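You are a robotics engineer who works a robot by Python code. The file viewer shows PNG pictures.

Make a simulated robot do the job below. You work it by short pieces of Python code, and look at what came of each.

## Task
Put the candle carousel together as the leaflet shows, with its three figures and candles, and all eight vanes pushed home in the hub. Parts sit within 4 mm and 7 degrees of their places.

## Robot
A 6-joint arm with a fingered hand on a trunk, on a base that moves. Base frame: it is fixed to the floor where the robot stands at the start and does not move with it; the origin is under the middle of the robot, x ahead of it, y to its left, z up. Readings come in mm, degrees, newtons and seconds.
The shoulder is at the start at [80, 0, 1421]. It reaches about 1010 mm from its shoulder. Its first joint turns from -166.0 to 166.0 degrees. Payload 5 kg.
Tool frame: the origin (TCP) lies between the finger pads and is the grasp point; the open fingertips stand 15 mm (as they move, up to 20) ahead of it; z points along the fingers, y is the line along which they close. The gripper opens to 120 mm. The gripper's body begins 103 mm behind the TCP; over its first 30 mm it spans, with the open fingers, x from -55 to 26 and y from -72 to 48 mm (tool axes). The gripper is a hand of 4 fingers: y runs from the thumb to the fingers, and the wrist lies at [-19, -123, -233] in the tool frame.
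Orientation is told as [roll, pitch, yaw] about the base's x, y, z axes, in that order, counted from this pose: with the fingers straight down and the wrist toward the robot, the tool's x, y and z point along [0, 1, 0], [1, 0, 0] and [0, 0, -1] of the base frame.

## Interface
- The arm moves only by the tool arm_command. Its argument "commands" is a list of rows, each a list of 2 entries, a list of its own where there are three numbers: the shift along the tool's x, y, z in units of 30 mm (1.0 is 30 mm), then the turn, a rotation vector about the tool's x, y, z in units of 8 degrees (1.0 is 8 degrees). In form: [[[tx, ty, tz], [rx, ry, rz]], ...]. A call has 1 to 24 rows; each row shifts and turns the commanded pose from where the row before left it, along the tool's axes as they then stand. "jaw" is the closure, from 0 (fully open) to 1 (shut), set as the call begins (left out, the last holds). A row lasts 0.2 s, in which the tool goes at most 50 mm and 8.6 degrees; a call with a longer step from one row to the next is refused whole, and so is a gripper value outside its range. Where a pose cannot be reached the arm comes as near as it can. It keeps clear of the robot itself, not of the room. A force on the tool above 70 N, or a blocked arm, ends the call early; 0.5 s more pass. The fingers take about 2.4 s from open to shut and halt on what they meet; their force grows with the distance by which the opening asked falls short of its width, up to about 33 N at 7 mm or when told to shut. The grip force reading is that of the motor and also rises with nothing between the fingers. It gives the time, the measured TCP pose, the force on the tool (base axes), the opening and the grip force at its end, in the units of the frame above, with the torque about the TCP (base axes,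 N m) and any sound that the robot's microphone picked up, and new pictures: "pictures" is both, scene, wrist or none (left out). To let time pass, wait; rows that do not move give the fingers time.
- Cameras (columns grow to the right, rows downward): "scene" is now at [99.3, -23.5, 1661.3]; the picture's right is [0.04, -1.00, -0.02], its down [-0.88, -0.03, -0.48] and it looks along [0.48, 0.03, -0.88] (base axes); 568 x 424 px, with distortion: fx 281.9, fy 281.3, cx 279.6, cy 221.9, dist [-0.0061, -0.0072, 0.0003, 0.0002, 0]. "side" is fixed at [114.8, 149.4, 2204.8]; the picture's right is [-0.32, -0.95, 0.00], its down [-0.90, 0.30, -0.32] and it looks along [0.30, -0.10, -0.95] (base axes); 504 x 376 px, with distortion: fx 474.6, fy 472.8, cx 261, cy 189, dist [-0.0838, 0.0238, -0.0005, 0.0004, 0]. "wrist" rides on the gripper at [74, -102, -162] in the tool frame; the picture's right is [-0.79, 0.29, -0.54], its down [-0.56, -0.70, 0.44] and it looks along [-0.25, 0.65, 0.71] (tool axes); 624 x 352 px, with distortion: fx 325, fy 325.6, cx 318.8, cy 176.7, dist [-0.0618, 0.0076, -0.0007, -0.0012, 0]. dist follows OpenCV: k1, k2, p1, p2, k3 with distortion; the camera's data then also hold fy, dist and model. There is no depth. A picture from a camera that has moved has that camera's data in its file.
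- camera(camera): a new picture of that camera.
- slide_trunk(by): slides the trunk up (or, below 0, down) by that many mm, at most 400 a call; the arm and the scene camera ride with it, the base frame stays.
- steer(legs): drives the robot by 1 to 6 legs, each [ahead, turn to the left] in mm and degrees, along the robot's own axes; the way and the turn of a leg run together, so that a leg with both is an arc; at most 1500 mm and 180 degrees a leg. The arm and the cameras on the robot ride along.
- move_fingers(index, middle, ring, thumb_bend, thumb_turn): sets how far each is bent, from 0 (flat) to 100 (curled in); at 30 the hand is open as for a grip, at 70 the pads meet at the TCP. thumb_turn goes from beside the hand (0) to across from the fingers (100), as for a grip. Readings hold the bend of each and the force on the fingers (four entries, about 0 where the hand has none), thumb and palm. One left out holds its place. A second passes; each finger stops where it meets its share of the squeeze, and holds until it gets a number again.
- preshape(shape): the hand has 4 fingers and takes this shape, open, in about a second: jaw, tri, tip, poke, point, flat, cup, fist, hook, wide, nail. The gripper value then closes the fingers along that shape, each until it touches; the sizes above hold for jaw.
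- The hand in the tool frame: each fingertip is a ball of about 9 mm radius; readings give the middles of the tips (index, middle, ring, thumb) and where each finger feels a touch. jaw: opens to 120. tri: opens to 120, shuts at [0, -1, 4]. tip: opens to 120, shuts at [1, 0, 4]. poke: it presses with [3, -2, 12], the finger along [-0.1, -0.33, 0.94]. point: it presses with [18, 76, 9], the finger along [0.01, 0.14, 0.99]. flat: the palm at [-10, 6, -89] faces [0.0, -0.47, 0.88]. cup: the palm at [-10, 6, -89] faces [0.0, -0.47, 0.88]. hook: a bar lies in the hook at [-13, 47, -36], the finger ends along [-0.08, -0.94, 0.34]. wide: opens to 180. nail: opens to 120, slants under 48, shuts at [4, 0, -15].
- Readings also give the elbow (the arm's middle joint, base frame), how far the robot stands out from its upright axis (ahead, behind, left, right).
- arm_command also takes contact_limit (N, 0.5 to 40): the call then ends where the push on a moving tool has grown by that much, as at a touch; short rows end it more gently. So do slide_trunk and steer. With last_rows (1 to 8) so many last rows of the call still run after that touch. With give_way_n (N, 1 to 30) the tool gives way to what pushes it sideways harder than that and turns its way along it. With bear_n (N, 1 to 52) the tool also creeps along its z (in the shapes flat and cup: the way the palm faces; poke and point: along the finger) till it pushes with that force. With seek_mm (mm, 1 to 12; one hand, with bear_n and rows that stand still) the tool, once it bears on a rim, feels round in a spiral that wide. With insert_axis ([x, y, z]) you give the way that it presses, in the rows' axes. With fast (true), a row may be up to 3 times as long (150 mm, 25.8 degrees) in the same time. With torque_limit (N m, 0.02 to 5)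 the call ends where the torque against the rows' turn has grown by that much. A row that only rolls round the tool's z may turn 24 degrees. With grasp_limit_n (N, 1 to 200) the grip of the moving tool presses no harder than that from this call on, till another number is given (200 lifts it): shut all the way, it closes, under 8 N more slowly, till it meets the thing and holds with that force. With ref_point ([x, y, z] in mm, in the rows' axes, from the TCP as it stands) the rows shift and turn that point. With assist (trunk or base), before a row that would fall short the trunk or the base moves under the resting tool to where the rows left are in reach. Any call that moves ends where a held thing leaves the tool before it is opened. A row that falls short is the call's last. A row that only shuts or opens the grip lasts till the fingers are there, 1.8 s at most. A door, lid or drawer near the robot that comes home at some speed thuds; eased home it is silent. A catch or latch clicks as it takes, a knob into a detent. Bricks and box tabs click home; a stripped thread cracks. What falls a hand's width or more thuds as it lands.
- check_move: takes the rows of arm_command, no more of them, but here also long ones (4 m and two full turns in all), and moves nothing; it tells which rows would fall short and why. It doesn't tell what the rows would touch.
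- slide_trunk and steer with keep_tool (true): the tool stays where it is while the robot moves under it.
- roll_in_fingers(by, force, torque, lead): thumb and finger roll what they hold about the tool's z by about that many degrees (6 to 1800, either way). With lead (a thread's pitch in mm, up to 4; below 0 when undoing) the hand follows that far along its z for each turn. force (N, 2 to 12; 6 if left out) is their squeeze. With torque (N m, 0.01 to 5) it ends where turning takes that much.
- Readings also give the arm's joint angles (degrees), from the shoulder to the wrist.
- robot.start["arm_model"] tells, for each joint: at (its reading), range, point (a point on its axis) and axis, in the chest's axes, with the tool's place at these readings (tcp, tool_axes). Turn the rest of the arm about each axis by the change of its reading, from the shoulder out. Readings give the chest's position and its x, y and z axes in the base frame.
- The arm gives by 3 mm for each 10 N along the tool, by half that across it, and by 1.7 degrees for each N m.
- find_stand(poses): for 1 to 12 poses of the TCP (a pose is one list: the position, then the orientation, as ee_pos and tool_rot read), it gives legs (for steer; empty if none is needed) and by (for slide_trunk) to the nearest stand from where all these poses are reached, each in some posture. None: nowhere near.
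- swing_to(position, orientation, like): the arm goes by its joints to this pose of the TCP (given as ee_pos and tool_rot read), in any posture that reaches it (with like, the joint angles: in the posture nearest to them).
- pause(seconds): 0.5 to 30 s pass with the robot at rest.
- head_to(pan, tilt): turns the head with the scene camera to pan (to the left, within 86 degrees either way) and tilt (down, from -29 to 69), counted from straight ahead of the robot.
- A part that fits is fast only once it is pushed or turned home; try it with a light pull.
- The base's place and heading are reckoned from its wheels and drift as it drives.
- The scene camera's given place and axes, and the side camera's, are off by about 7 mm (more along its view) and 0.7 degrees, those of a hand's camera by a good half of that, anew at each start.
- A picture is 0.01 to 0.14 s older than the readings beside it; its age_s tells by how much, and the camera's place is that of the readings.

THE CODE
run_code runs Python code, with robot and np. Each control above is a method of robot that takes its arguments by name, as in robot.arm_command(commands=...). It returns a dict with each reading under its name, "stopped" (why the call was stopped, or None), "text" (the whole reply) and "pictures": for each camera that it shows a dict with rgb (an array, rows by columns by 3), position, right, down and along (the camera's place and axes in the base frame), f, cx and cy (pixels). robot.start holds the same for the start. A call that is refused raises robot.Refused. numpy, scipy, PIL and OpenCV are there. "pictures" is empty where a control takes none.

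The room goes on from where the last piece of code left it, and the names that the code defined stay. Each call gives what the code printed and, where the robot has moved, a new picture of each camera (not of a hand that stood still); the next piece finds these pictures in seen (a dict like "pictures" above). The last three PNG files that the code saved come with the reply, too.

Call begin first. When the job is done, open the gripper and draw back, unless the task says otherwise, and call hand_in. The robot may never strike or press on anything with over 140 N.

Request:
begin()

```text
The code runs in /workdir/runs/start0.
clock: 0.0
ee_pos: [506.0, -505.9, 1019.6]
tool_rot: [0.1, 0.0, -0.1]
force: [-0.6, -0.2, -0.8]
moment: [-0.06, 0.03, -0.01]
gripper_width: 119.5
finger_force: 0.0
shape: jaw
bend: [30.0, 30.0, 30.0, 30.0, 97.0]
finger forces: [0.0, 0.1, 0.1, 0.0, 0.0, 0.0]
fingertips: [[8.6, 67.6, 4.1], [-14.2, 68.6, 5.5], [-36.5, 68.6, -0.4], [-0.1, -68.9, 2.2]]
joint angles: [59.2, 37.3, 0.0, 83.5, 31.0, -97.7, -48.7]
elbow: [219.8, -237.0, 1121.3]
trunk travel left (down, up): [-700.0, 140.0]
robot x, y, heading: [0.8, 0.7, 0.1]
stands out: [597.0, 296.0, 338.0, 581.0]
chest position: [0.5, -22.5, 1422.7]
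chest axes: [[1.0, 0.0, -0.0003], [0.0, 0.9999, 0.0157], [0.0003, -0.0157, 0.9999]]
head pan, tilt: [2.2, 61.4]
at 0 s; pictures: scene, wrist, side
```

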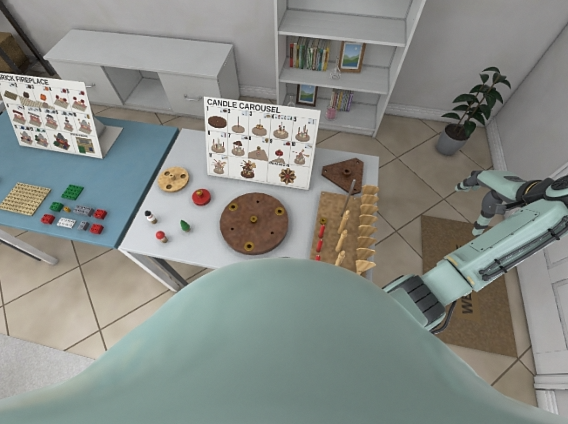

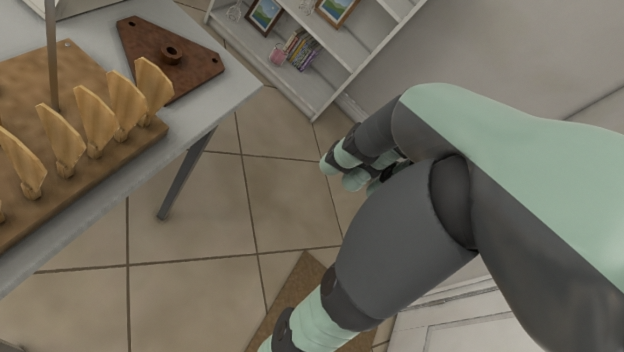

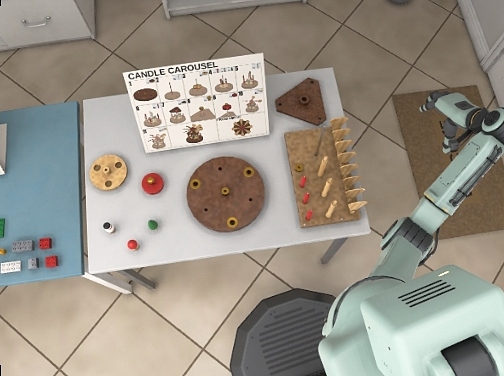

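```python
from PIL import Image
import cv2, time
print(robot.start.keys())
print(robot.start['arm_model'])
P=robot.start['pictures']
for k,v in P.items():
    print(k,{a:b for a,b in v.items() if a!='rgb'})
def crop(p,x0,y0,x1,y1,s,name):
    im=Image.fromarray(p['rgb'][y0:y1,x0:x1]).resize((int((x1-x0)*s),int((y1-y0)*s)),Image.LANCZOS)
    im.save(name)
crop(P['side'],110,40,290,160,7,'a.png')
crop(P['side'],70,60,390,290,4,'b.png')
crop(P['scene'],130,85,400,285,5,'c.png')
```

```text
dict_keys(['stopped', 'text', 'clock', 'ee_pos', 'tool_rot', 'force', 'moment', 'gripper_width', 'finger_force', 'shape', 'bend', 'finger forces', 'fingertips', 'joint angles', 'elbow', 'trunk travel left (down, up)', 'robot x, y, heading', 'stands out', 'chest position', 'chest axes', 'head pan, tilt', 'pictures', 'arm_model'])
{'at': [59.17, 37.25, 0.0, 83.48, 31.01, -97.67, -48.73], 'range': [[-164.0, 164.0], [-66.0, 124.0], [0.0, 0.0], [2.0, 147.0], [-164.0, 164.0], [-115.0, 115.0], [-172.0, 172.0]], 'point': [[79.5, 24.0, 103.0], [79.6, 22.3, -2.0], [117.5, -42.7, -98.2], [221.7, -220.5, -298.8], [279.8, -317.4, -275.0], [381.6, -486.1, -154.1], [423.7, -487.8, -210.0]], 'axis': [[0.0003, -0.0157, -0.9999], [-0.8587, -0.5124, 0.0078], [0.0, 0.0, 0.0], [-0.8587, -0.5124, 0.0078], [0.4403, -0.7299, 0.5228], [-0.6009, -0.6722, -0.4325], [0.6024, -0.0251, -0.7978]], 'slides': [False, False, False, False, False, False, False], 'tcp': [504.7, -473.9, -387.5], 'tool_axes': [[0.0014, 0.9995, -0.0304], [1.0, -0.0014, 0.0008], [0.0007, -0.0304, -0.9995]]}
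scene {'position': array([  99.3,  -23.5, 1661.3]), 'right': array([ 0.0376, -0.9992, -0.0157]), 'down': array([-0.8779, -0.0255, -0.4782]), 'along': array([ 0.4774,  0.0318, -0.8781]), 'f': 281.9, 'cx': 279.6, 'cy': 221.9, 'fy': 281.3, 'dist': array([-0.0061, -0.0072,  0.0003,  0.0002,  0.    ]), 'model': 'radial', 'age_s': 0.107}
wrist {'position': array([ 403.5, -430.8, 1182.3]), 'right': array([ 0.2874, -0.7906,  0.5407]), 'down': array([-0.7007, -0.5584, -0.444 ]), 'along': array([ 0.653 , -0.2514, -0.7144]), 'f': 325.0, 'cx': 318.8, 'cy': 176.7, 'fy': 325.6, 'dist': array([-0.0618,  0.0076, -0.0007, -0.0012,  0.    ]), 'model': 'radial', 'age_s': 0.096}
side {'position': array([ 114.8,  149.4, 2204.8]), 'right': array([-0.3193, -0.9476,  0.    ]), 'down': array([-0.8988,  0.3029, -0.3168]), 'along': array([ 0.3003, -0.1012, -0.9485]), 'f': 474.6, 'cx': 261.0, 'cy': 189.0, 'fy': 472.8, 'dist': array([-0.0838,  0.0238, -0.0005,  0.0004,  0.    ]), 'model': 'radial', 'age_s': 0.093}
at 0 s; pictures: a.png, b.png, c.png
```

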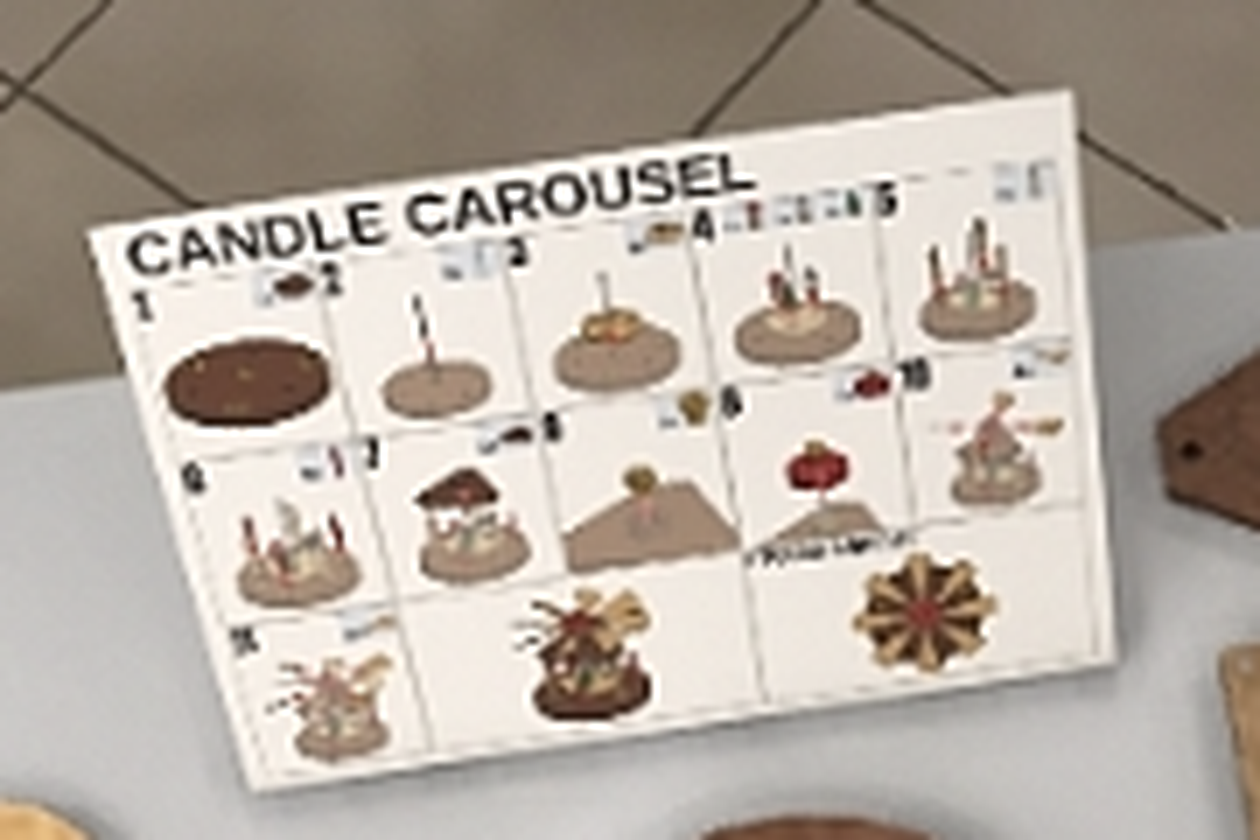

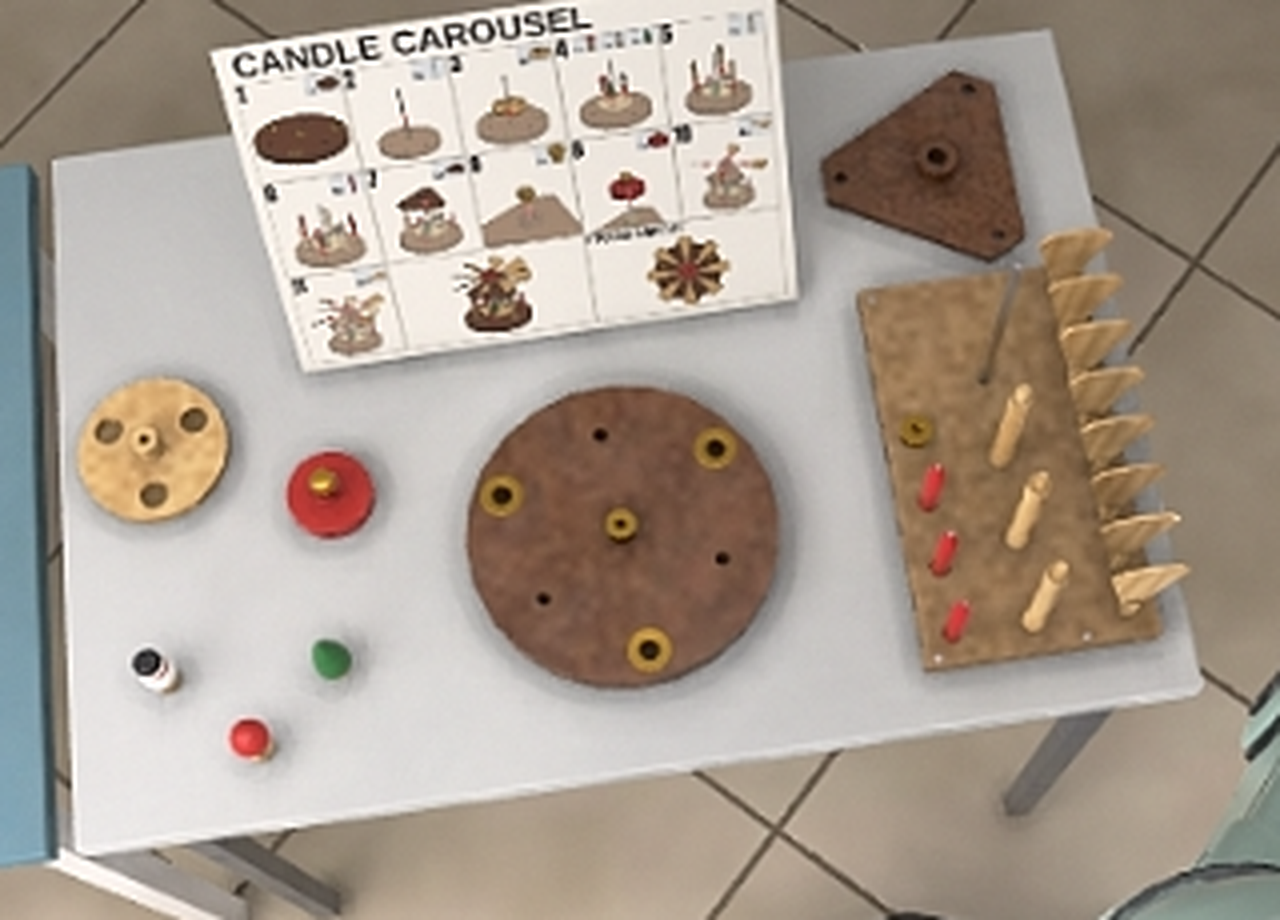

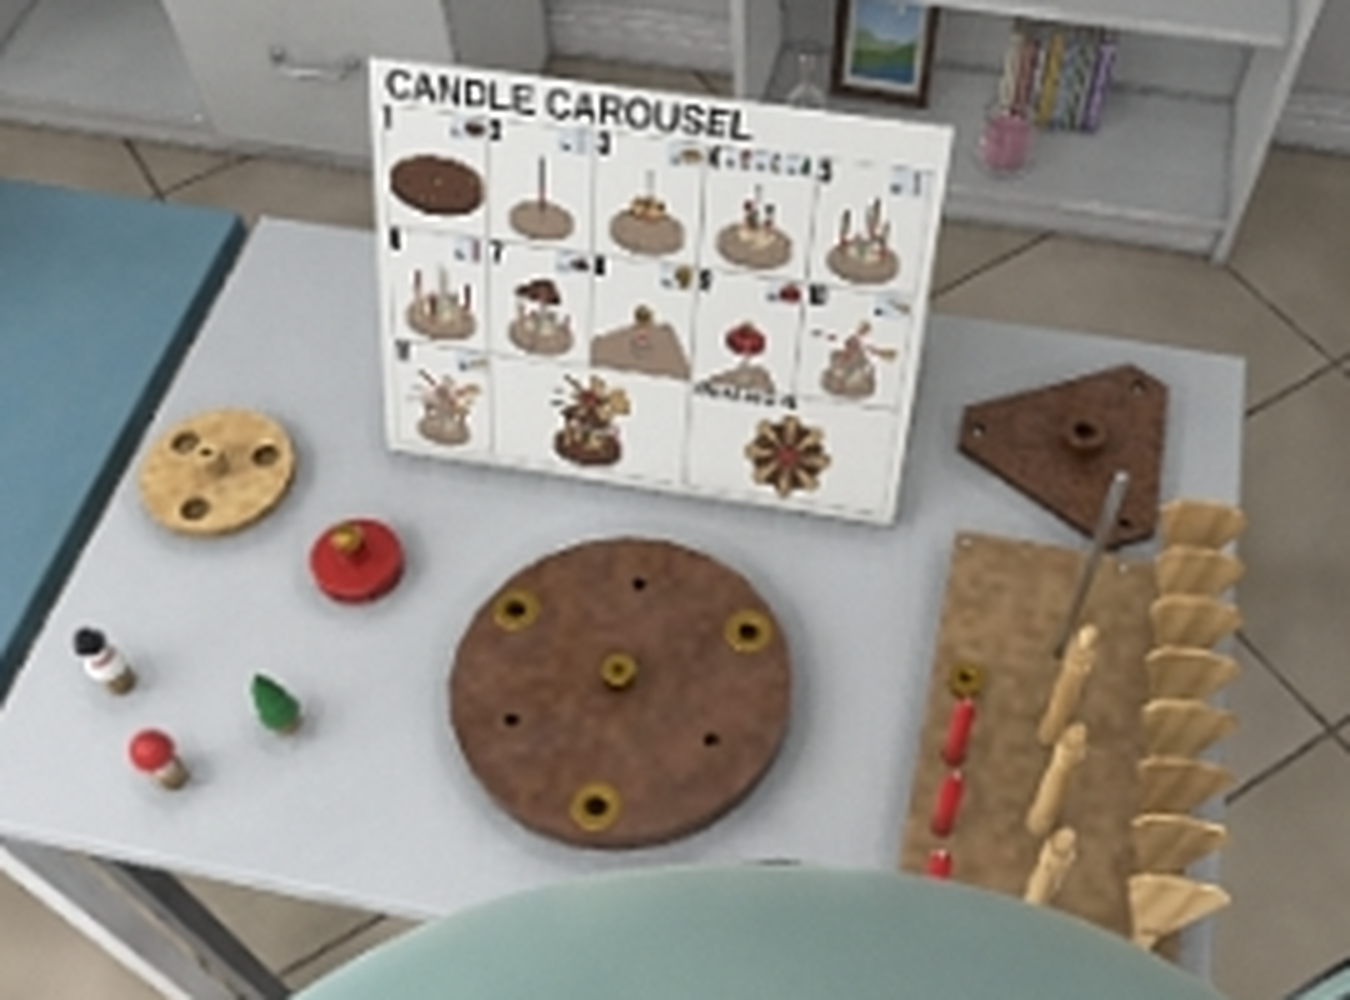

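```python
lib = r'''
import numpy as np, cv2, time, pickle
from PIL import Image, ImageDraw
from scipy.spatial.transform import Rotation as Rot
from scipy.optimize import least_squares
np.set_printoptions(precision=1,suppress=True,linewidth=160)
R0=np.array([[0,1,0],[1,0,0],[0,0,-1.]]).T
def rpy2R(r): return Rot.from_euler('xyz',r,degrees=True).as_matrix()@R0
def R2rpy(R): return Rot.from_matrix(R@R0.T).as_euler('xyz',degrees=True)
def unit(v):
    v=np.array(v,float); return v/np.linalg.norm(v)
def rotv(ax,deg): return Rot.from_rotvec(unit(ax)*np.radians(deg)).as_matrix()
def Kmat(p): return np.array([[p['f'],0,p['cx']],[0,p.get('fy',p['f']),p['cy']],[0,0,1.]])
def camR(p):
    M=np.array([p['right'],p['down'],p['along']]).T
    u,s,vt=np.linalg.svd(M); return u@vt
def ray(p,uv):
    x=cv2.undistortPointsIter(np.array([[uv]],float),Kmat(p),np.array(p['dist'],float),None,None,(3,50,1e-9))[0,0]
    return np.array(p['position'],float),unit(camR(p)@np.array([x[0],x[1],1]))
def proj(p,X):
    X=np.array(X,float); s=X.ndim==1
    Xc=(X.reshape(-1,3)-p['position'])@camR(p)
    uv,_=cv2.projectPoints(Xc,np.zeros(3),np.zeros(3),Kmat(p),np.array(p['dist'],float))
    uv=uv[:,0]; return uv[0] if s else uv
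def onz(p,uv,z):
    o,d=ray(p,uv); return o+d*(z-o[2])/d[2]
def tri(obs):
    A=np.zeros((3,3));b=np.zeros(3);rs=[]
    for p,uv in obs:
        o,d=ray(p,uv);M=np.eye(3)-np.outer(d,d);A+=M;b+=M@o;rs.append((o,M))
    X=np.linalg.solve(A,b)
    return X,np.array([np.linalg.norm(M@(X-o)) for o,M in rs])
def crop(p,x0,y0,x1,y1,s,name,pts=None,grid=0):
    rgb=p['rgb'] if isinstance(p,dict) else p
    x0=int(max(0,x0));y0=int(max(0,y0));x1=int(min(rgb.shape[1],x1));y1=int(min(rgb.shape[0],y1))
    im=Image.fromarray(rgb[y0:y1,x0:x1]).resize((int((x1-x0)*s),int((y1-y0)*s)),Image.BICUBIC)
    d=ImageDraw.Draw(im)
    if grid:
        for x in range((x0//grid+1)*grid,x1,grid):
            X=(x-x0+.5)*s; d.line([X,0,X,8],fill=(0,255,255)); d.text((X+2,8),str(x),fill=(0,255,255))
            for y in range((y0//grid+1)*grid,y1,grid):
                Y=(y-y0+.5)*s; d.ellipse([X-1,Y-1,X+1,Y+1],fill=(0,255,255))
        for y in range((y0//grid+1)*grid,y1,grid):
            Y=(y-y0+.5)*s; d.line([0,Y,8,Y],fill=(0,255,255)); d.text((10,Y-5),str(y),fill=(0,255,255))
    if pts is not None:
        for q in np.array(pts).reshape(-1,2):
            X=(q[0]-x0+.5)*s;Y=(q[1]-y0+.5)*s
            d.ellipse([X-1.5,Y-1.5,X+1.5,Y+1.5],fill=(255,0,255))
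    if name: im.save(name)
    return im
'''
open('lib.py','w').write(lib); exec(lib)
S0=P
def b2(x,y): return (70+x/4-.5,60+y/4-.5)
def c2(x,y): return (130+x/5-.5,85+y/5-.5)
pairs={'basecentre':((620,523),(618,668)),'cupL':((501,495),(515,609)),'cupR':((716,448),(748,631)),'cupN':((649,650),(596,806)),
'hF':((600,435),(639,583)),'hL':((544,599),(511,719)),'hR':((722,558),(711,740)),'roofC':((937,156),(1084,431)),'roofL':((840,177),(978,431)),'roofF':((969,89),(1138,384)),'roofN':((999,234),(1126,522)),
'tabFL':((52,160),(262,217)),'tabFR':((1050,31),(1246,358)),'disc':((144,439),(206,452)),'hub':((322,482),(345,538)),'snow':((147,663),(89,641)),'mush':((250,737),(151,748)),
'leafTL':((210,50),(371,59)),'leafBL':((305,372),(389,450)),'leafBR':((798,298),(893,524)),'rodtop':((1018,266),(1122,476)),'rodbot':((984,380),(1059,655)),'collar':((915,429),(965,677)),'post1':((1024,388),(1088,632)),'post1b':((1000,462),(1049,738)),'cand1':((938,464),(968,700)),'rackFL':((859,292),(957,533))}
for k,(a,b) in pairs.items():
    X,e=tri([(P['side'],b2(*a)),(P['scene'],c2(*b))]); print(k,X,e)
```

```text
basecentre [608.3 107.9 750.4] [0.7 0.7]
cupL [666.8 193.5 736.4] [1.6 1.6]
cupR [649.3  13.1 739.6] [0.6 0.6]
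cupN [504.7 117.2 731.2] [0.8 0.8]
hF [692.2 100.1 736.6] [0.3 0.3]
hL [569.6 184.9 739. ] [1.2 1.2]
hR [560.   37.3 730.9] [0.3 0.3]
roofC [ 846.5 -254.6  742.3] [0.3 0.3]
roofL [ 868.5 -173.2  712.7] [0.4 0.4]
roofF [ 904.8 -306.6  734.2] [0.4 0.4]
roofN [ 762.7 -282.4  732.7] [1.3 1.3]
tabFL [1114.6  492.3  709.6] [2.7 2.7]
tabFR [ 943.2 -402.6  725.8] [1.4 1.4]
disc [802.8 461.2 750.4] [2.5 2.5]
hub [715.3 328.6 758.5] [2.3 2.3]
snow [604.7 493.5 780. ] [2. 2.]
mush [525.6 433.1 766.8] [2.1 2.1]
leafTL [985.1 297.  983.1] [1.8 1.8]
leafBL [834.4 323.1 716.9] [2.5 2.5]
leafBR [766.5 -99.3 717.8] [0.1 0.1]
rodtop [ 633.2 -219.   962.1] [1.1 1.1]
rodbot [ 639.7 -221.8  730.2] [1. 1.]
collar [ 613.4 -149.2  739.5] [0.6 0.6]
post1 [ 570.4 -209.9  880.2] [0.5 0.5]
post1b [ 564.1 -207.1  738.8] [2. 2.]
cand1 [ 555.2 -141.   811.9] [0.2 0.2]
rackFL [ 749.6 -148.7  731.1] [0.5 0.5]
at 0 s; pictures: none, as the robot has not moved
```

```python
lib2 = r'''
class St: pass
st=St(); st.r=robot.start
def upd(r):
    if 'ee_pos' in r: st.r=r
    return r
def pose(): return np.array(st.r['ee_pos'],float), rpy2R(st.r['tool_rot'])
def rows_between(p0,Ra,p1,Rb,step=40,astep=7.5,nmin=1):
    p0=np.array(p0,float);p1=np.array(p1,float)
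    rv=Rot.from_matrix(Ra.T@Rb).as_rotvec()
    n=int(max(nmin,np.ceil(np.linalg.norm(p1-p0)/step-1e-6),np.ceil(np.degrees(np.linalg.norm(rv))/astep-1e-6)))
    rows=[];R=Ra.copy();dR=Rot.from_rotvec(rv/n).as_matrix()
    for i in range(n):
        rows.append([list(map(float,R.T@(p1-p0)/n/30)),list(map(float,np.degrees(rv)/n/8))]); R=R@dR
    return rows
ZR=[[0,0,0],[0,0,0]]
def brief(r=None):
    r=r or st.r
    print('t',r['clock'],'pos',r['ee_pos'],'rot',r['tool_rot'],'F',r['force'],'M',r['moment'],'w',r['gripper_width'],'gf',r['finger_force'],'stop:',r['stopped'])
def cmd(rows,**k):
    return upd(robot.arm_command(commands=rows,**k))
def check(p1,Rb,p0=None,Ra=None):
    if p0 is None: p0,Ra=pose()
    rows=rows_between(p0,Ra,p1,Rb,step=100,astep=20)
    return robot.check_move(commands=rows)['text']
'''
open('lib2.py','w').write(lib2); exec(lib2)
p,R=pose()
print(check([600,100,1100],rpy2R([0,0,0])))
r=cmd(rows_between(p,R,p+[0,0,90],R)); print(r['text']); print(r.keys())
```

```text
every row is in reach
fingertips at the last pose, as now bent (base frame): [[666.0, 110.0, 1097.0], [667.0, 88.0, 1096.0], [667.0, 66.0, 1101.0], [529.0, 102.0, 1099.0]]
clock: 1.8
ee_pos: [504.1, -503.1, 1112.4]
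tool_rot: [0.1, 0.0, -0.1]
force: [-0.3, 0.6, -0.5]
moment: [-0.02, -0.03, -0.01]
gripper_width: 119.7
finger_force: 0.2
shape: jaw
bend: [30.0, 30.0, 30.0, 30.0, 97.0]
finger forces: [0.0, 0.0, 0.0, 0.1, 0.1, 0.0]
fingertips: [[8.6, 67.6, 4.1], [-14.2, 68.6, 5.5], [-36.5, 68.6, -0.4], [-0.1, -68.9, 2.2]]
joint angles: [58.9, 43.3, 0.0, 89.1, 32.3, -107.5, -42.3]
elbow: [238.1, -264.1, 1150.5]
joints allow a turn about the tool's z of: [120.0, -30.0]
trunk travel left (down, up): [-700.0, 140.0]
robot x, y, heading: [0.8, 0.7, 0.1]
stands out: [597.0, 296.0, 338.0, 577.0]
chest position: [0.5, -22.4, 1422.7]
chest axes: [[1.0, 0.0, -0.0003], [0.0, 0.9999, 0.0157], [0.0003, -0.0157, 0.9999]]
head pan, tilt: [2.2, 61.4]
dict_keys(['stopped', 'text', 'clock', 'ee_pos', 'tool_rot', 'force', 'moment', 'gripper_width', 'finger_force', 'shape', 'bend', 'finger forces', 'fingertips', 'joint angles', 'elbow', "joints allow a turn about the tool's z of", 'trunk travel left (down, up)', 'robot x, y, heading', 'stands out', 'chest position', 'chest axes', 'head pan, tilt', 'pictures'])
at 2 s; pictures: scene, wrist, side
```

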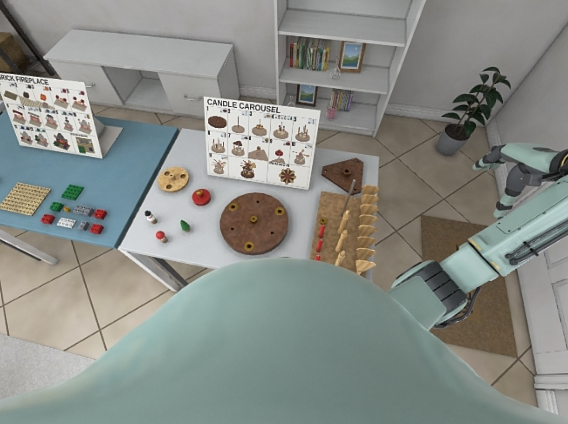

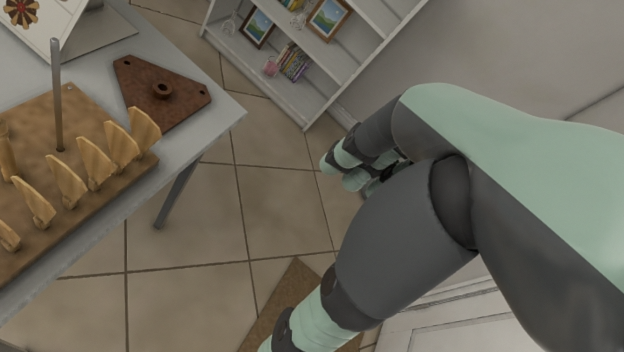

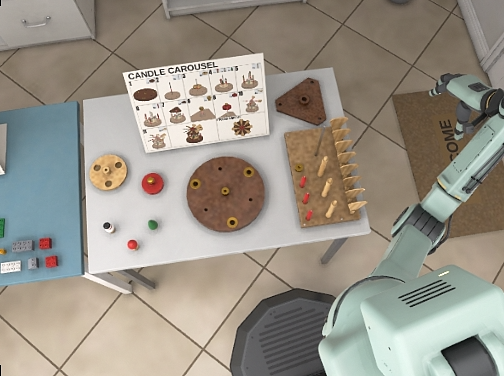

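```python
lib3 = r'''
AM=robot.start['arm_model']
_ax=np.array(AM['axis'],float);_pt=np.array(AM['point'],float);_q0=np.array(AM['at'],float)
_T=np.array(AM['tool_axes'],float).T
u_,s_,v_=np.linalg.svd(_T);_T=u_@v_
JI=[0,1,3,4,5,6]
def fk(q,chest=None):
    R=np.eye(3);t=np.zeros(3);pts=[]
    for i in range(7):
        pts.append(R@_pt[i]+t)
        if i==2: continue
        Ri=rotv(_ax[i],q[i]-_q0[i]); ti=_pt[i]-Ri@_pt[i]
        t=R@ti+t;R=R@Ri
    p=R@np.array(AM['tcp'])+t;Rt=R@_T
    c=np.array(st.r['chest position']) if chest is None else np.array(chest);C=np.array(st.r['chest axes']).T
    return C@p+c,C@Rt,np.array(pts)@C.T+c
def ik(p,R,q0=None,chest=None):
    q0=np.array(st.r['joint angles'] if q0 is None else q0,float)
    lo=np.array(AM['range'])[JI,0];hi=np.array(AM['range'])[JI,1]
    def f(x):
        q=q0.copy();q[JI]=x;a,b,_=fk(q,chest)
        return np.r_[a-p,200*Rot.from_matrix(b.T@R).as_rotvec()]
    s=least_squares(f,np.clip(q0[JI],lo+.01,hi-.01),bounds=(lo,hi))
    q=q0.copy();q[JI]=s.x
    return q,np.linalg.norm(s.fun)
def go(p1,Rb=None,step=40,astep=7.5,fix=1,tol=0.6,v=True,**k):
    p0,Ra=pose()
    if Rb is None: Rb=Ra
    rows=rows_between(p0,Ra,p1,Rb,step,astep)
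    pics=k.pop('pictures',None)
    for i in range(0,len(rows),24):
        r=cmd(rows[i:i+24],**k)
        if r['stopped']: 
            brief(); return r
    for j in range(fix):
        p0,Ra=pose()
        e=np.linalg.norm(p0-p1);ea=np.degrees(Rot.from_matrix(Ra.T@Rb).magnitude())
        if (e>tol or ea>0.3) and e<15 and ea<5:
            r=cmd(rows_between(p0,Ra,p1,Rb))
    if v: brief()
    return r
def cam(n='wrist'):
    return robot.camera(camera=n)['pictures'][n]
'''
open('lib3.py','w').write(lib3); exec(lib3)
a,b,pts=fk(st.r['joint angles']); print(a,R2rpy(b),pts)
r=go([520,-200,1110],rpy2R([0,0,0]),fix=0); print(r['joint angles'])
r=go([620,0,1110],rpy2R([0,0,0]),fix=0); print(r['joint angles'])
r=go([620,0,1110],rpy2R([0,0,0]),fix=0); print(r['text'])
```

```text
[ 505.1 -484.6 1118.8] [-0.8 -0.1 -0. ] [[  80.    -0.  1526. ]
 [  80.1   -0.1 1421. ]
 [ 123.3  -71.8 1332.1]
 [ 238.8 -263.3 1151.3]
 [ 293.8 -354.5 1196. ]
 [ 382.  -500.6 1352. ]
 [ 424.1 -501.4 1296. ]]
t 3.5 pos [515.4, -285.6, 1104.8] rot [-0.2, -0.2, -0.2] F [-0.3, -0.5, -0.4] M [0.0, -0.02, 0.03] w 119.7 gf 0.1 stop: None
[42.1, 25.4, 0.0, 123.1, 25.9, -116.0, -23.9]
t 6.3 pos [624.8, 7.0, 1110.5] rot [0.0, -0.4, 0.2] F [-0.5, 0.2, 0.7] M [-0.03, 0.0, 0.01] w 119.7 gf 0.3 stop: None
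[2.0, 25.0, 0.0, 125.7, 1.5, -112.8, -1.2]
t 7.5 pos [616.8, -7.7, 1113.2] rot [-0.1, 0.1, 0.2] F [0.6, -0.6, 0.0] M [0.0, 0.03, -0.02] w 119.7 gf 0.0 stop: None
clock: 7.5
ee_pos: [616.8, -7.7, 1113.2]
tool_rot: [-0.1, 0.1, 0.2]
force: [0.6, -0.6, 0.0]
moment: [0.0, 0.03, -0.02]
gripper_width: 119.7
finger_force: 0.0
shape: jaw
bend: [30.0, 30.0, 30.0, 30.0, 97.0]
finger forces: [0.0, 0.0, 0.0, 0.0, 0.0, 0.1]
fingertips: [[8.6, 67.6, 4.1], [-14.2, 68.6, 5.5], [-36.5, 68.6, -0.4], [-0.1, -68.9, 2.2]]
joint angles: [3.8, 25.0, 0.0, 126.7, 2.7, -114.4, -2.1]
elbow: [285.3, -13.2, 1068.1]
joints allow a turn about the tool's z of: [20.0, -30.0]
trunk travel left (down, up): [-700.0, 140.0]
robot x, y, heading: [0.8, 0.7, 0.1]
stands out: [708.0, 296.0, 338.0, 338.0]
chest position: [12.6, -1.9, 1422.2]
chest axes: [[1.0, 0.0, -0.0095], [0.0, 1.0, 0.0009], [0.0095, -0.0009, 1.0]]
head pan, tilt: [2.2, 61.4]
at 8 s; pictures: scene, wrist, side
```

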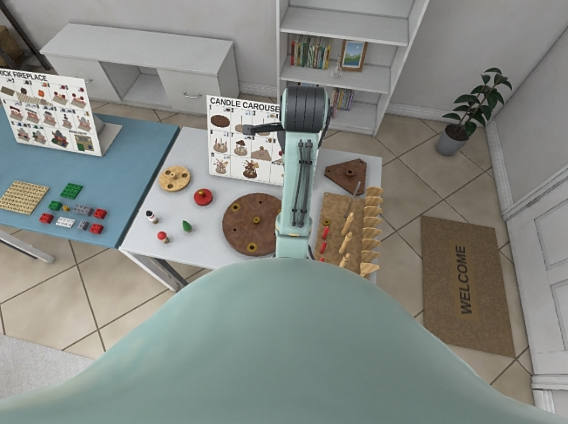

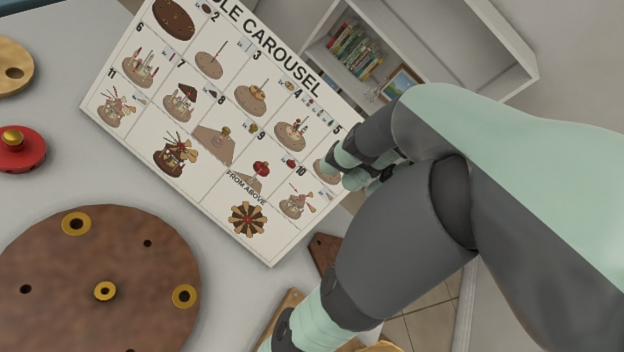

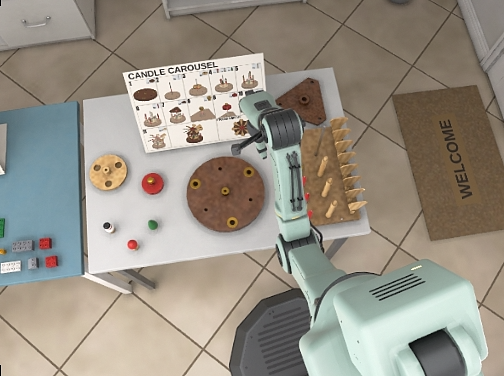

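```python
for i in range(3):
    r=upd(robot.pause(seconds=1.0)); print(r['clock'],r['ee_pos'],r['chest position'],r['joint angles'])
for i in range(3):
    r=cmd([ZR]); print(r['clock'],r['ee_pos'],r['chest position'],r['joint angles'])
for i in range(3):
    r=go([620,0,1100],rpy2R([0,0,0]),fix=0,v=False); print(r['clock'],r['ee_pos'],r['tool_rot'],r['chest position'],r['joint angles'])
    r=upd(robot.pause(seconds=1.0)); print('  ',r['clock'],r['ee_pos'],r['chest position'],r['joint angles'])
```

```text
8.5 [615.6, -8.0, 1112.5] [12.9, -1.4, 1422.2] [3.8, 25.0, 0.0, 126.9, 2.7, -114.6, -2.1]
9.5 [615.7, -7.9, 1112.5] [14.1, -0.8, 1421.9] [3.8, 25.0, 0.0, 126.9, 2.7, -114.6, -2.1]
10.5 [615.7, -7.9, 1112.5] [14.1, -0.8, 1421.9] [3.8, 25.0, 0.0, 126.9, 2.7, -114.6, -2.1]
10.8 [615.7, -7.9, 1112.5] [14.1, -0.8, 1421.9] [3.8, 25.0, 0.0, 126.9, 2.7, -114.6, -2.1]
11.1 [615.7, -7.9, 1112.5] [14.1, -0.8, 1421.9] [3.8, 25.0, 0.0, 126.9, 2.7, -114.6, -2.1]
11.4 [615.7, -7.9, 1112.5] [14.1, -0.8, 1421.9] [3.8, 25.0, 0.0, 126.9, 2.7, -114.6, -2.1]
12.2 [620.6, -1.6, 1101.1] [0.1, -0.1, -0.2] [13.9, -1.1, 1421.9] [2.7, 23.7, 0.0, 125.9, 1.7, -112.0, -1.3]
   13.2 [620.7, -1.4, 1101.0] [14.1, -0.8, 1421.9] [2.7, 23.7, 0.0, 126.0, 1.7, -112.0, -1.3]
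13.9 [619.5, 0.5, 1099.7] [0.1, -0.1, -0.2] [14.0, -0.8, 1421.9] [2.5, 23.5, 0.0, 126.0, 1.6, -111.8, -1.2]
   14.9 [619.6, 0.5, 1099.6] [14.1, -0.8, 1421.9] [2.5, 23.5, 0.0, 126.0, 1.6, -111.8, -1.2]
15.6 [620.4, 0.3, 1100.6] [0.1, 0.4, 0.1] [14.2, -0.8, 1421.9] [2.7, 23.9, 0.0, 125.6, 2.0, -112.3, -1.5]
   16.6 [620.3, 0.3, 1100.6] [14.1, -0.8, 1421.9] [2.7, 23.8, 0.0, 125.6, 2.0, -112.3, -1.5]
at 17 s; pictures: scene, wrist, side
```

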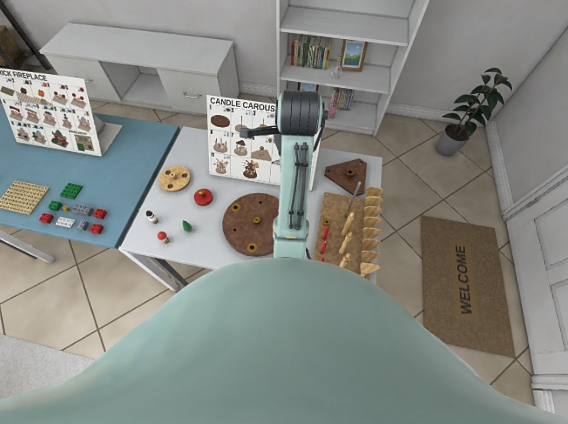

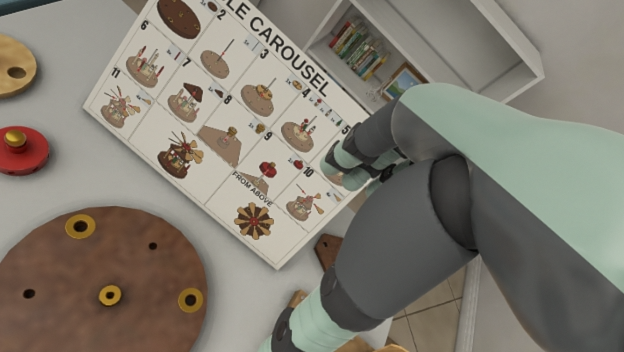

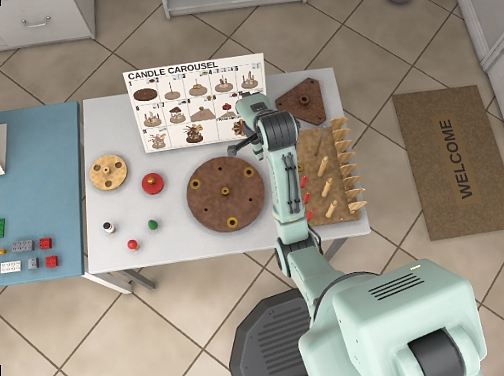

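```python
lib4 = r'''
_C0=np.array(robot.start['chest axes']).T;_c0=np.array(robot.start['chest position'])
_off=_c0-np.array([0,0,1422.8])
def fk(q,dz=0):
    R=np.eye(3);t=np.zeros(3);pts=[]
    for i in range(7):
        pts.append(R@_pt[i]+t)
        if i==2: continue
        Ri=rotv(_ax[i],q[i]-_q0[i]); ti=_pt[i]-Ri@_pt[i]
        t=R@ti+t;R=R@Ri
    p=R@np.array(AM['tcp'])+t;Rt=R@_T
    c=np.array(st.r['chest position'])+[0,0,dz];C=np.array(st.r['chest axes']).T
    return C@(_C0@p+_off)+c,C@_C0@Rt,(np.array(pts)@_C0.T+_off)@C.T+c
def ik(p,R,q0=None,dz=0):
    q0=np.array(st.r['joint angles'] if q0 is None else q0,float)
    lo=np.array(AM['range'])[JI,0];hi=np.array(AM['range'])[JI,1]
    def f(x):
        q=q0.copy();q[JI]=x;a,b,_=fk(q,dz)
        return np.r_[a-p,200*Rot.from_matrix(b.T@R).as_rotvec()]
    s=least_squares(f,np.clip(q0[JI],lo+.01,hi-.01),bounds=(lo,hi))
    q=q0.copy();q[JI]=s.x
    return q,np.linalg.norm(s.fun)
KEYS=set(robot.start.keys())|{"joints allow a turn about the tool's z of"}
def extra(r):
    for l in r['text'].split('\n'):
        if l.split(':')[0] not in KEYS: print('   >>',l)
def cmd(rows,**k):
    r=upd(robot.arm_command(commands=rows,**k)); extra(r); return r
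def settle(n=6):
    for i in range(n):
        a=np.array(st.r['ee_pos']);c=np.array(st.r['chest position'])
        r=upd(robot.pause(seconds=0.6))
        if np.linalg.norm(a-r['ee_pos'])<0.25 and np.linalg.norm(c-r['chest position'])<0.5: break
    return r
def go(p1,Rb=None,step=30,astep=6,fix=1,tol=0.8,v=True,**k):
    p0,Ra=pose();p1=np.array(p1,float)
    if Rb is None: Rb=Ra
    rows=rows_between(p0,Ra,p1,Rb,step,astep)
    for i in range(0,len(rows),24):
        r=cmd(rows[i:i+24],**k)
        if r['stopped']: 
            brief(); raise RuntimeError('stopped '+str(r['stopped']))
    r=settle()
    p0,Ra=pose();e=np.linalg.norm(p0-p1)
    if e>12:
        brief(); raise RuntimeError('fell short %.1f'%e)
    for j in range(fix):
        p0,Ra=pose()
        e=np.linalg.norm(p0-p1);ea=np.degrees(Rot.from_matrix(Ra.T@Rb).magnitude())
        if (e>tol or ea>0.6):
            r=cmd(rows_between(p0,Ra,p1,Rb)); r=settle()
    if v: brief()
    return r
SH=[]
def shot(tag=''):
    r=robot.camera(camera='wrist');p=r['pictures']['wrist']
    p['ee']=np.array(r.get('ee_pos',st.r['ee_pos']),float);p['R']=rpy2R(r.get('tool_rot',st.r['tool_rot']));p['tag']=tag;p['id']=len(SH)
    SH.append(p);return p
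'''
open('lib4.py','w').write(lib4); exec(lib4)
a,b,pts=fk(st.r['joint angles']); print(a,R2rpy(b),pts); brief()
print(robot.camera(camera='wrist').keys())
shot('leaf')
LO=np.array([834.4,323.1,717]);Lu=unit([-68,-422,0]);Lv=np.array([151,-26,266.]);Lv=unit(Lv-Lu*(Lv@Lu));Ln=np.cross(Lu,Lv)
print(Lu,Lv,Ln)
CAMT=np.array([74,-102,-162.])
w=robot.start['pictures']['wrist'];RCT=rpy2R(robot.start['tool_rot']).T@camR(w)
def lookpose(X,R,d,uv=(170,150)):
    dc=unit([(uv[0]-318.8)/325,(uv[1]-176.7)/325,1]);dw=R@RCT@dc
    return np.array(X)-dw*d-R@CAMT,dw
for rp in ([0,0,0],[0,-20,0],[0,-30,-15],[-10,-30,-10]):
    R=rpy2R(rp)
    for u,v in ((100,200),(330,200),(330,70),(100,70)):
        p,dw=lookpose(LO+Lu*u+Lv*v,R,250)
        q,e=ik(p,R); print(rp,u,v,p,'cos',round(-dw@Ln,2),'dist',round((p-LO)@Ln),q,round(e,1))
```

```text
[ 620.1    0.5 1097.5] [0.1 0.4 0.2] [[  95.1   -1.  1524.4]
 [  94.2   -0.9 1419.3]
 [ 142.3   -3.2 1307.1]
 [ 290.2  -10.2 1060.5]
 [ 379.5  -14.4 1133.5]
 [ 499.   -20.  1331.4]
 [ 540.6  -19.7 1275.1]]
t 16.6 pos [620.3, 0.3, 1100.6] rot [0.1, 0.4, 0.1] F [-0.6, -0.5, 0.0] M [0.0, 0.03, 0.02] w 119.7 gf 0.1 stop: None
dict_keys(['stopped', 'text', 'taken', 'pictures'])
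[-0.2 -1.   0. ] [ 0.5 -0.1  0.9] [-0.9  0.1  0.5]
[0, 0, 0] 100 200 [887.9  99.2 938.2] cos 0.85 dist 34 [ -6.8  49.8   0.   45.3  -4.9 -57.8   8. ] 0.0
[0, 0, 0] 330 200 [ 851.3 -127.9  938.2] cos 0.85 dist 34 [ 13.   44.3   0.   56.1   8.7 -63.7 -14.3] 0.0
[0, 0, 0] 330 70 [ 787.2 -117.6  825.5] cos 0.85 dist 34 [ 13.4  32.    0.   59.3   9.9 -55.  -16.4] 0.0
[0, 0, 0] 100 70 [823.8 109.5 825.5] cos 0.85 dist 34 [ -8.5  37.7   0.   49.4  -6.8 -50.   11.1] 0.0
[0, -20, 0] 100 200 [873.3  99.2 925.3] cos 0.95 dist 40 [ -7.8  32.3   0.   66.1 -10.  -41.6  11.7] 0.0
[0, -20, 0] 330 200 [ 836.7 -127.9  925.3] cos 0.95 dist 40 [ 14.9  28.5   0.   72.6  17.6 -45.8 -20.6] 0.0
[0, -20, 0] 330 70 [ 772.6 -117.6  812.7] cos 0.95 dist 40 [ 15.6  18.8   0.   68.9  24.2 -33.6 -29.1] 0.0
[0, -20, 0] 100 70 [809.2 109.5 812.7] cos 0.95 dist 40 [ -9.8  23.2   0.   62.2 -17.1 -29.3  20.3] 0.0
[0, -30, -15] 100 200 [841.2 115.6 917.2] cos 1.0 dist 65 [-16.3  25.5   0.   70.  -46.5 -41.4  51.5] 0.0
[0, -30, -15] 330 200 [ 804.6 -111.5  917.2] cos 1.0 dist 65 [  8.3  17.2   0.   82.8 -11.4 -33.1  12.3] 0.0
[0, -30, -15] 330 70 [ 740.6 -101.1  804.5] cos 1.0 dist 65 [  8.1   8.9   0.   75.2 -21.1 -17.7  22.9] 0.0
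[0, -30, -15] 100 70 [777.2 125.9 804.5] cos 1.0 dist 65 [-19.5  18.8   0.   61.3 -65.  -35.3  75. ] 0.0
[-10, -30, -10] 100 200 [842.3 120.8 933. ] cos 1.0 dist 73 [-18.7  27.7   0.   69.1 -51.  -46.4  47. ] 0.0
[-10, -30, -10] 330 200 [ 805.8 -106.3  933. ] cos 1.0 dist 73 [  5.2  17.7   0.   84.6 -21.  -36.6  13. ] 0.0
[-10, -30, -10] 330 70 [741.7 -96.  820.3] cos 1.0 dist 73 [  4.7   8.8   0.   77.9 -34.9 -22.9  28.8] 0.0
[-10, -30, -10] 100 70 [778.3 131.1 820.3] cos 1.0 dist 73 [-22.1  20.5   0.   61.3 -66.1 -41.4  67.9] 0.0
at 17 s; pictures: none, as the robot has not moved
```

```python
cmd([ZR]*3,jaw=0.9); settle()
R=rpy2R([0,-20,0])
go([720,50,1020],R,fix=0)
L=[]
for u,v in ((100,210),(215,210),(330,210),(330,80),(215,80),(100,80)):
    p,dw=lookpose(LO+Lu*u+Lv*v,R,262)
    go(p,R,fix=0); L.append((u,v,shot('leaf')))
def rect(p,O,U,V,u0,u1,v0,v1,s):
    uu,vv=np.meshgrid(np.arange(u0,u1,1/s),np.arange(v1,v0,-1/s))
    X=O+uu[...,None]*U+vv[...,None]*V
    uv=proj(p,X.reshape(-1,3)).reshape(uu.shape+(2,)).astype(np.float32)
    return cv2.remap(p['rgb'],uv[...,0],uv[...,1],cv2.INTER_CUBIC)
for i in range(3):
    u,v,p=L[i]
    Image.fromarray(rect(p,LO,Lu,Lv,u-115,u+115,v-115,v+85,5.5)).save('abc'[i]+'.png')
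```

```text
>> mean force: [0.06, -0.12, 0.16]
t 22.0 pos [719.1, 49.1, 1018.4] rot [-0.2, -20.1, 0.0] F [0.1, -0.1, -0.1] M [-0.04, 0.02, 0.02] w 11.7 gf 0.1 stop: None
   >> touch: [-, [-15.8, 38.6, 1.5], -, -]
t 25.3 pos [871.5, 98.9, 941.5] rot [-0.1, -20.2, 0.1] F [-0.7, 0.7, 0.9] M [-0.02, -0.02, 0.02] w 11.9 gf 0.1 stop: None
t 28.3 pos [846.7, -15.8, 941.8] rot [0.3, -19.7, -0.1] F [-0.9, -0.2, 0.3] M [-0.01, -0.02, -0.03] w 12.3 gf 0.0 stop: None
t 31.5 pos [833.1, -134.2, 939.7] rot [-0.1, -20.4, 0.2] F [0.1, 0.5, -0.2] M [-0.01, 0.02, 0.03] w 12.3 gf 0.1 stop: None
t 33.5 pos [769.9, -117.5, 833.1] rot [-0.1, -19.8, -0.3] F [1.0, -0.3, 0.6] M [0.02, -0.03, 0.01] w 12.3 gf 0.1 stop: None
t 36.0 pos [785.9, -4.1, 829.3] rot [0.1, -20.0, 0.1] F [-0.3, 0.6, -0.3] M [-0.01, -0.02, 0.0] w 12.3 gf 0.1 stop: None
t 37.9 pos [803.1, 104.2, 829.2] rot [0.1, -20.1, 0.1] F [1.0, 0.8, 0.3] M [-0.02, -0.03, 0.0] w 12.3 gf 0.2 stop: None
at 38 s; pictures: scene, wrist, side, a.png, b.png, c.png
```

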